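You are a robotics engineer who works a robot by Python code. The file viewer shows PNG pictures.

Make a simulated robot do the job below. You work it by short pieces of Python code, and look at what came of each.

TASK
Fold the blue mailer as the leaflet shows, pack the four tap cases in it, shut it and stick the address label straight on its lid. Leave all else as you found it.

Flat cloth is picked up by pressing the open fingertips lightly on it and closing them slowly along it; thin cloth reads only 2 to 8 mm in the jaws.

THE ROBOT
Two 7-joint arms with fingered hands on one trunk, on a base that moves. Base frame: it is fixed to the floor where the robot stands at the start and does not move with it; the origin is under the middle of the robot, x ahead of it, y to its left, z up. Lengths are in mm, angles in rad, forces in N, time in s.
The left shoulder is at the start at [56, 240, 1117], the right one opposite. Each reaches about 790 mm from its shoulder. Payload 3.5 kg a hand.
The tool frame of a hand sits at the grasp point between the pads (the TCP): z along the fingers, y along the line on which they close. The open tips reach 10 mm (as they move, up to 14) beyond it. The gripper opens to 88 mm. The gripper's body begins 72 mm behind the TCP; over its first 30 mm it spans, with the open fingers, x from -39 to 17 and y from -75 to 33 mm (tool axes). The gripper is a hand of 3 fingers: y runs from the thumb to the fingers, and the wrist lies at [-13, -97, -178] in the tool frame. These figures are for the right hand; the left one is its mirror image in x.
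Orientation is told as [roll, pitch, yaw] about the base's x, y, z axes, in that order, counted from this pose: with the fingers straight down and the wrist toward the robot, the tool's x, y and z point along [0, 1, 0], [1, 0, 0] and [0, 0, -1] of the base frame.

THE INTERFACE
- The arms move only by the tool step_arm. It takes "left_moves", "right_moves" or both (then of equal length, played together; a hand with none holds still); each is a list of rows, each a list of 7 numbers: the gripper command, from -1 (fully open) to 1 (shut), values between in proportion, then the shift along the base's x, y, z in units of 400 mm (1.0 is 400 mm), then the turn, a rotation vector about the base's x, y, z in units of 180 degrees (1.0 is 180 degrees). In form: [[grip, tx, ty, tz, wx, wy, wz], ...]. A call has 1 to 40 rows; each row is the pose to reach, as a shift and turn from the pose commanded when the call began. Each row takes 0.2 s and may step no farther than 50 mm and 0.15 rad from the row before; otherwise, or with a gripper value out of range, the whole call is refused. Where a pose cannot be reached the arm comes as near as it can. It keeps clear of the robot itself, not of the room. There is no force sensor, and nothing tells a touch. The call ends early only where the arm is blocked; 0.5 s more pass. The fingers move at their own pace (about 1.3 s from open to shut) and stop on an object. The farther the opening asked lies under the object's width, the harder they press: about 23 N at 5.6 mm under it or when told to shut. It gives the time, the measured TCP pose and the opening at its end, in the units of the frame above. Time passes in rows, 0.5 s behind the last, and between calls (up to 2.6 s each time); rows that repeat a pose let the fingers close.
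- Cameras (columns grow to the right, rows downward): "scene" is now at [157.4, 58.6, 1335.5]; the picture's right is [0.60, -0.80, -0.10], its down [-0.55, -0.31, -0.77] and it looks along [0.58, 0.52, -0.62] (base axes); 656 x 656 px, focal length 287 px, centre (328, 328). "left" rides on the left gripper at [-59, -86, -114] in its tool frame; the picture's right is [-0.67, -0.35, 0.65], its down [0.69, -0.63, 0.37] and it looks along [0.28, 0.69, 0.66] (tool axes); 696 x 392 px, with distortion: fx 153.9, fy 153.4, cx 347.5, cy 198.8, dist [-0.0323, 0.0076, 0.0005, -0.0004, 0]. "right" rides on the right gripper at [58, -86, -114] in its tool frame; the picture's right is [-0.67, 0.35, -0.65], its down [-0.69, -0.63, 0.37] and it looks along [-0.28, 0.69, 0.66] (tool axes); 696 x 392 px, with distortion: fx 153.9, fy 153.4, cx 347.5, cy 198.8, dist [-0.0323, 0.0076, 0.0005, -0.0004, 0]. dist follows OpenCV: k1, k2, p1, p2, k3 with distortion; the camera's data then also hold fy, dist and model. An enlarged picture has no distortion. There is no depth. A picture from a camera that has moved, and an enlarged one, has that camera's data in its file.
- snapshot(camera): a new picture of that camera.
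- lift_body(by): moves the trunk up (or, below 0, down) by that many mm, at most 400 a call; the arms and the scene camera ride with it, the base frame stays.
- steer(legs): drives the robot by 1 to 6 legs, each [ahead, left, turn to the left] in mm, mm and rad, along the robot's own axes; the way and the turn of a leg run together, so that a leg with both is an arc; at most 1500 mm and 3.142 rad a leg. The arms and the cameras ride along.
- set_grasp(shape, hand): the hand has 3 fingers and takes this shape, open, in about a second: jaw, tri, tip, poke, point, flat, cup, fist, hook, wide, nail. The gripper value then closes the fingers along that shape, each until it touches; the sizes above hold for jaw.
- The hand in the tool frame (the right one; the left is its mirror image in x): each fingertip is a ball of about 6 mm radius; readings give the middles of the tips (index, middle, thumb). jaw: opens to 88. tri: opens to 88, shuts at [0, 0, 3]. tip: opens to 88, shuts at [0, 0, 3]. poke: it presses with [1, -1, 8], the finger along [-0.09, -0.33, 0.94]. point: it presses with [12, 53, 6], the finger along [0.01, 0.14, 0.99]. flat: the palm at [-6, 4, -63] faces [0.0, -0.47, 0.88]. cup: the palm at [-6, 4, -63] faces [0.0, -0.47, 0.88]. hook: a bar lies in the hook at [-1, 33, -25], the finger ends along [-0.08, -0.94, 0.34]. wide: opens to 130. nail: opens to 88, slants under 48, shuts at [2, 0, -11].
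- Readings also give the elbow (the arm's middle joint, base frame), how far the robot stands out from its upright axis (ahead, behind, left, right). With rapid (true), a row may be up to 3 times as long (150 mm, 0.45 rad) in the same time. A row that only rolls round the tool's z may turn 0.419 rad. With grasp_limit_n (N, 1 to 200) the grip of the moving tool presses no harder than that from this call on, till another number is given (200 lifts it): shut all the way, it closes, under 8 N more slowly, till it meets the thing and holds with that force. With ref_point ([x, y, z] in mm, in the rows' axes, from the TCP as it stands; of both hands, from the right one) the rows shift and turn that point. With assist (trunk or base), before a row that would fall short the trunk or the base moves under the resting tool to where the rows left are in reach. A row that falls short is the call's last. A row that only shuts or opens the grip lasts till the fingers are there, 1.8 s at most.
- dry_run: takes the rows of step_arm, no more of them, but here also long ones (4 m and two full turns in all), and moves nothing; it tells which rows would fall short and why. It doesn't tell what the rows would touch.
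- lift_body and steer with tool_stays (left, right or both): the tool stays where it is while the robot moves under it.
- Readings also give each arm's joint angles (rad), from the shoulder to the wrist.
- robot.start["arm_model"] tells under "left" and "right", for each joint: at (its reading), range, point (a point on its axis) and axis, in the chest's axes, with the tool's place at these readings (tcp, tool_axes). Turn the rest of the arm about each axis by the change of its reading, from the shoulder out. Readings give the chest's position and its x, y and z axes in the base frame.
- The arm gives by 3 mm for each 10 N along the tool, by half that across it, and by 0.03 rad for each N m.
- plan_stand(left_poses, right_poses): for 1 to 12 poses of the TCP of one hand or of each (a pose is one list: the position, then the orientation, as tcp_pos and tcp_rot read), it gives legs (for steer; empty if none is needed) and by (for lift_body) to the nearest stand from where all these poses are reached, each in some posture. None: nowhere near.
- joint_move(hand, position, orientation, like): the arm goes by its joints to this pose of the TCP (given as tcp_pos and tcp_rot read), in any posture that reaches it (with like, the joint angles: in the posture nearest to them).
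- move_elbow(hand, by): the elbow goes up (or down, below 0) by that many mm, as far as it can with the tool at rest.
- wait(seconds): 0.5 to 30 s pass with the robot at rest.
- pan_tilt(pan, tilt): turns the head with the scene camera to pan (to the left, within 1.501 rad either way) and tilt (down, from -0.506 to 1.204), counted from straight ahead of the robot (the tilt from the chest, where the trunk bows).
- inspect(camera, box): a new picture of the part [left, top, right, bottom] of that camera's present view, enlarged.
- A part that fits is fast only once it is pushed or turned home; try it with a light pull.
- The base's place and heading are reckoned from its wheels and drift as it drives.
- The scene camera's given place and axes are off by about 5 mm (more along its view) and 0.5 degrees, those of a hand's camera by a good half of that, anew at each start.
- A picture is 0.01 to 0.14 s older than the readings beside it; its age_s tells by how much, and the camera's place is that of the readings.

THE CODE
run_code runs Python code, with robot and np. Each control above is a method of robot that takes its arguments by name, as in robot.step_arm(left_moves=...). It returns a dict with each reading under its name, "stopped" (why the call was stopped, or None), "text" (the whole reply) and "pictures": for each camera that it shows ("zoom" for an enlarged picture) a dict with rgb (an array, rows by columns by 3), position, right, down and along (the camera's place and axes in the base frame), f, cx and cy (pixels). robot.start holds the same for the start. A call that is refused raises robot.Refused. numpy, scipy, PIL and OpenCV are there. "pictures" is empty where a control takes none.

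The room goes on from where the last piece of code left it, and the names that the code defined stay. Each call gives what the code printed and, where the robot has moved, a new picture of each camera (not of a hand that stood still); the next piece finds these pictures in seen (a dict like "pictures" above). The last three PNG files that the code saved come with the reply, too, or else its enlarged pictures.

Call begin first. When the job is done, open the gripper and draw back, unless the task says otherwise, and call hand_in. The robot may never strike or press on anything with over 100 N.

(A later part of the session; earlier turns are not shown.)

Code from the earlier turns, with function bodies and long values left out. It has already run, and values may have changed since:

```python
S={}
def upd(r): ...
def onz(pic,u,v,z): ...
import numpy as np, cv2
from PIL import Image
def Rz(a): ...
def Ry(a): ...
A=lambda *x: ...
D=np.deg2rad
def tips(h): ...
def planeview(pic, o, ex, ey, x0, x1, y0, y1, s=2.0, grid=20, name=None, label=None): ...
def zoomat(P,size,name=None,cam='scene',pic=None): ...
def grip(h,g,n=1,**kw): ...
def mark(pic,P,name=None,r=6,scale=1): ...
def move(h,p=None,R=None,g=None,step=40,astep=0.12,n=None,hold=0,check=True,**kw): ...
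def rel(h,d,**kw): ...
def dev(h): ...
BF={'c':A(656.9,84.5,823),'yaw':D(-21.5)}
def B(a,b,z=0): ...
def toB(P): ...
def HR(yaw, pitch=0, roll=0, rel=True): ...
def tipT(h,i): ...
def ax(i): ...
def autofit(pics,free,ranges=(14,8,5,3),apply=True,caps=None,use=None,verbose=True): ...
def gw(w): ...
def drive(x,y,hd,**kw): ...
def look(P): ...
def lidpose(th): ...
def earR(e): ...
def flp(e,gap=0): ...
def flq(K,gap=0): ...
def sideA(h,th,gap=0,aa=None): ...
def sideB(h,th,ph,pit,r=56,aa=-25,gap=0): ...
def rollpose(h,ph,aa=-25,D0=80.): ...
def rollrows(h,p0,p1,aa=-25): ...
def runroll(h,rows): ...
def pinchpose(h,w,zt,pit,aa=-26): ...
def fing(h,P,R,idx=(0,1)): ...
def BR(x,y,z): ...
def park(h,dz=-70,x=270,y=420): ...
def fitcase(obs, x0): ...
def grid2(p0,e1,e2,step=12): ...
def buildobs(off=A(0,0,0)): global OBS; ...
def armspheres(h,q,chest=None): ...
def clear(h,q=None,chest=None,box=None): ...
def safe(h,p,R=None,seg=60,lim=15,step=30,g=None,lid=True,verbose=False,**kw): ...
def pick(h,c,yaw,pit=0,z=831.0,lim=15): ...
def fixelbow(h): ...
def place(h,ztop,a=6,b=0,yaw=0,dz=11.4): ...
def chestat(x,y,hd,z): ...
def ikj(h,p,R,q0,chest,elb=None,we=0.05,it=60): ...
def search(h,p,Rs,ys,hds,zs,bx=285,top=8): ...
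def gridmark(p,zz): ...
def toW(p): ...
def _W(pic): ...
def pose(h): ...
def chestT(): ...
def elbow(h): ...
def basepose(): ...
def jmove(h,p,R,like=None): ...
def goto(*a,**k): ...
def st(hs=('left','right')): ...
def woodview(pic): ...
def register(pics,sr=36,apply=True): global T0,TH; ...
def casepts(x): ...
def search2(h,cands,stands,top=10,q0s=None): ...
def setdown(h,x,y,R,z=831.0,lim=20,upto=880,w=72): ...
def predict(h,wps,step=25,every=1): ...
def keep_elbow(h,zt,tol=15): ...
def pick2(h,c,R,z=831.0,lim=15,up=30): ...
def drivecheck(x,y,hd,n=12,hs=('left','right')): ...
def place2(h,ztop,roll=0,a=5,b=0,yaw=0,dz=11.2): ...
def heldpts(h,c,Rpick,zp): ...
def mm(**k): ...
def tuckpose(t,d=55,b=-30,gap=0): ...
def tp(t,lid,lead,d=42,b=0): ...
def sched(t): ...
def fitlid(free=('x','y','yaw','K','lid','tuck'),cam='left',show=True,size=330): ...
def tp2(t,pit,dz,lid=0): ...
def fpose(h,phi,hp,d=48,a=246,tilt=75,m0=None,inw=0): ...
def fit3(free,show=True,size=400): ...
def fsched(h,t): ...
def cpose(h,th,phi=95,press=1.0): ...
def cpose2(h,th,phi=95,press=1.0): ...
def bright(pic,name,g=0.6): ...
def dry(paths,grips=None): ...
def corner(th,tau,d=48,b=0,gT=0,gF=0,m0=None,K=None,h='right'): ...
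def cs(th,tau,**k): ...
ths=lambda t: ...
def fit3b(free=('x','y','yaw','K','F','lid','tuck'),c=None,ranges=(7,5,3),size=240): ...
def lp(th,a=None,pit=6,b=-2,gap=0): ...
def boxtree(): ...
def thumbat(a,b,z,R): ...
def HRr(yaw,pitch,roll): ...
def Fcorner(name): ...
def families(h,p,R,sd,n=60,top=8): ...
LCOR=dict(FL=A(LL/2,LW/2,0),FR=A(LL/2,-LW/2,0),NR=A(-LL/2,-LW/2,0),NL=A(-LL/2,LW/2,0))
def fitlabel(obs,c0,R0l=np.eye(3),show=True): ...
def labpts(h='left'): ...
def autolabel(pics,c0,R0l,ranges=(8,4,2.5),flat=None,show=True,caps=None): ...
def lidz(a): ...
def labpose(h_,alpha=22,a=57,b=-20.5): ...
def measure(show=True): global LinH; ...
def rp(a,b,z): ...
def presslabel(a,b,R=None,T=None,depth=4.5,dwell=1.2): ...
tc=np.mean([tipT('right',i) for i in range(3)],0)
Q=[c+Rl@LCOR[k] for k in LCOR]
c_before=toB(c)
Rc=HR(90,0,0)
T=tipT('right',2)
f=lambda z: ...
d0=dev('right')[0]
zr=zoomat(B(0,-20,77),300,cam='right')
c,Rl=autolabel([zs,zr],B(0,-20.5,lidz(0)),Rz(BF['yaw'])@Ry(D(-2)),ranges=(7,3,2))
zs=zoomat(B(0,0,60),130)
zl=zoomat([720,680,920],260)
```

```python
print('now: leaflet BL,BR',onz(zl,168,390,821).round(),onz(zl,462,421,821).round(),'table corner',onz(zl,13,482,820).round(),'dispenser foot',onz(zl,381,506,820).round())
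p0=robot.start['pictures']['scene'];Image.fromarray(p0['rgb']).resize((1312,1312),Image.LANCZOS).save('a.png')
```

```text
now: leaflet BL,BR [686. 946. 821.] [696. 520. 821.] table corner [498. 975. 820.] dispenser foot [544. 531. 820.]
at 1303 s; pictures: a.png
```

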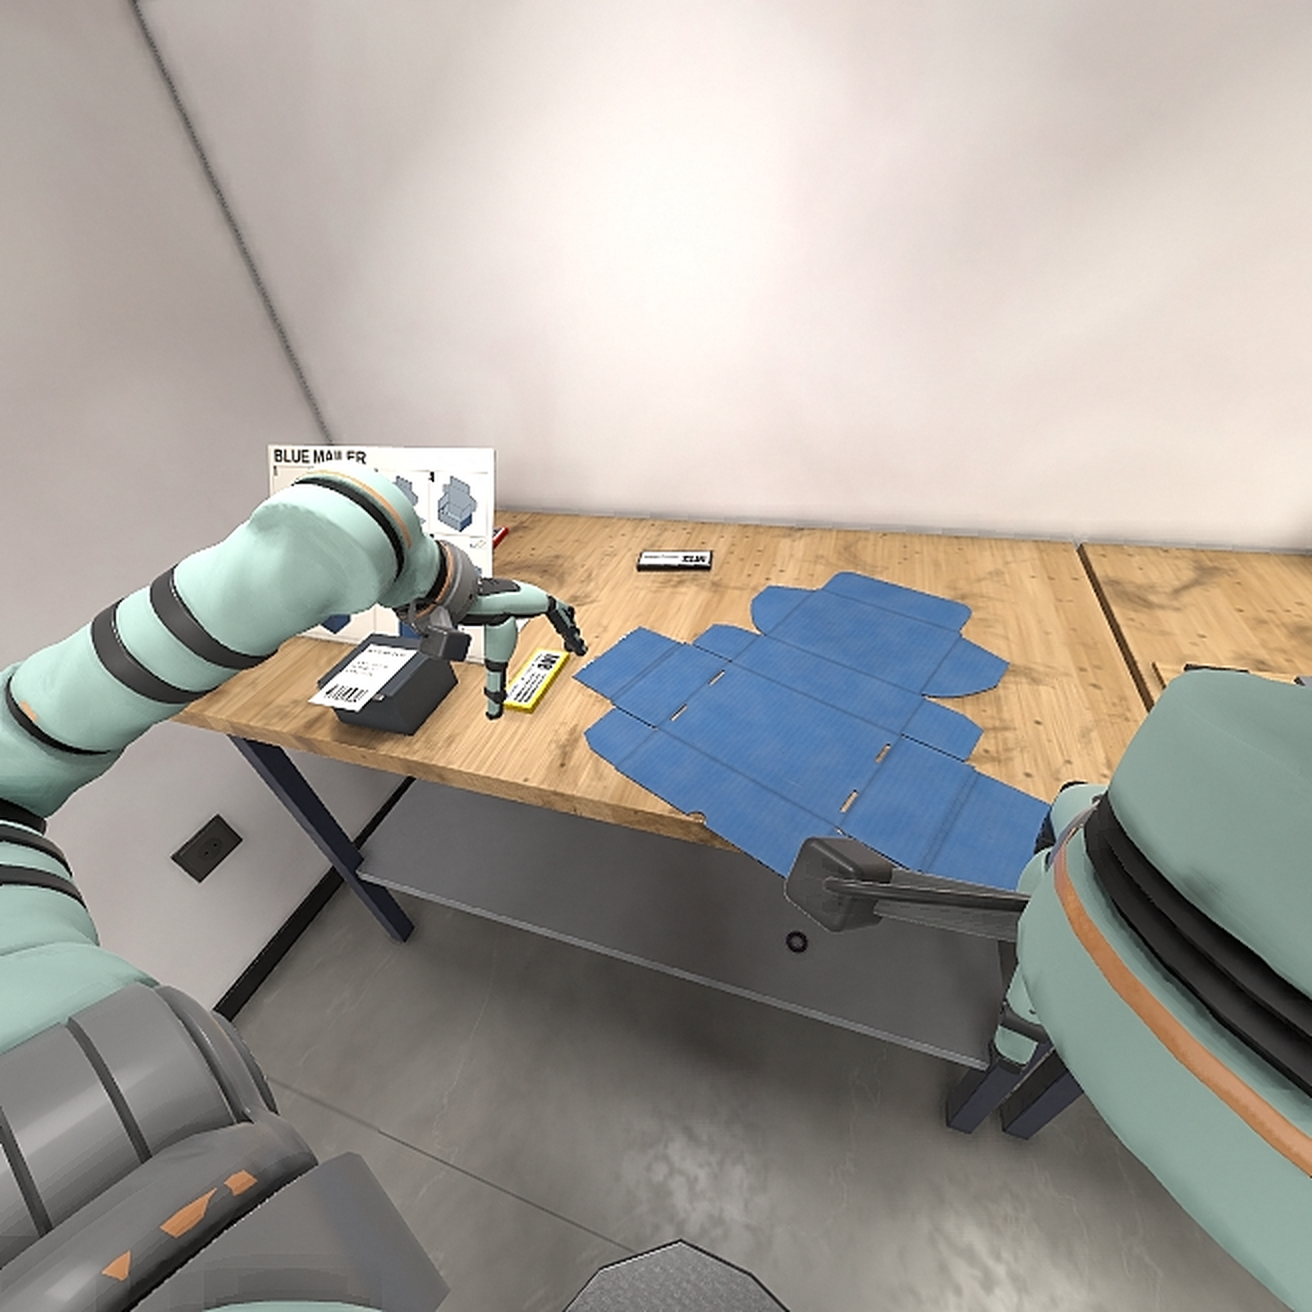

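Request:
hand_in()

```text
Handed in.
```

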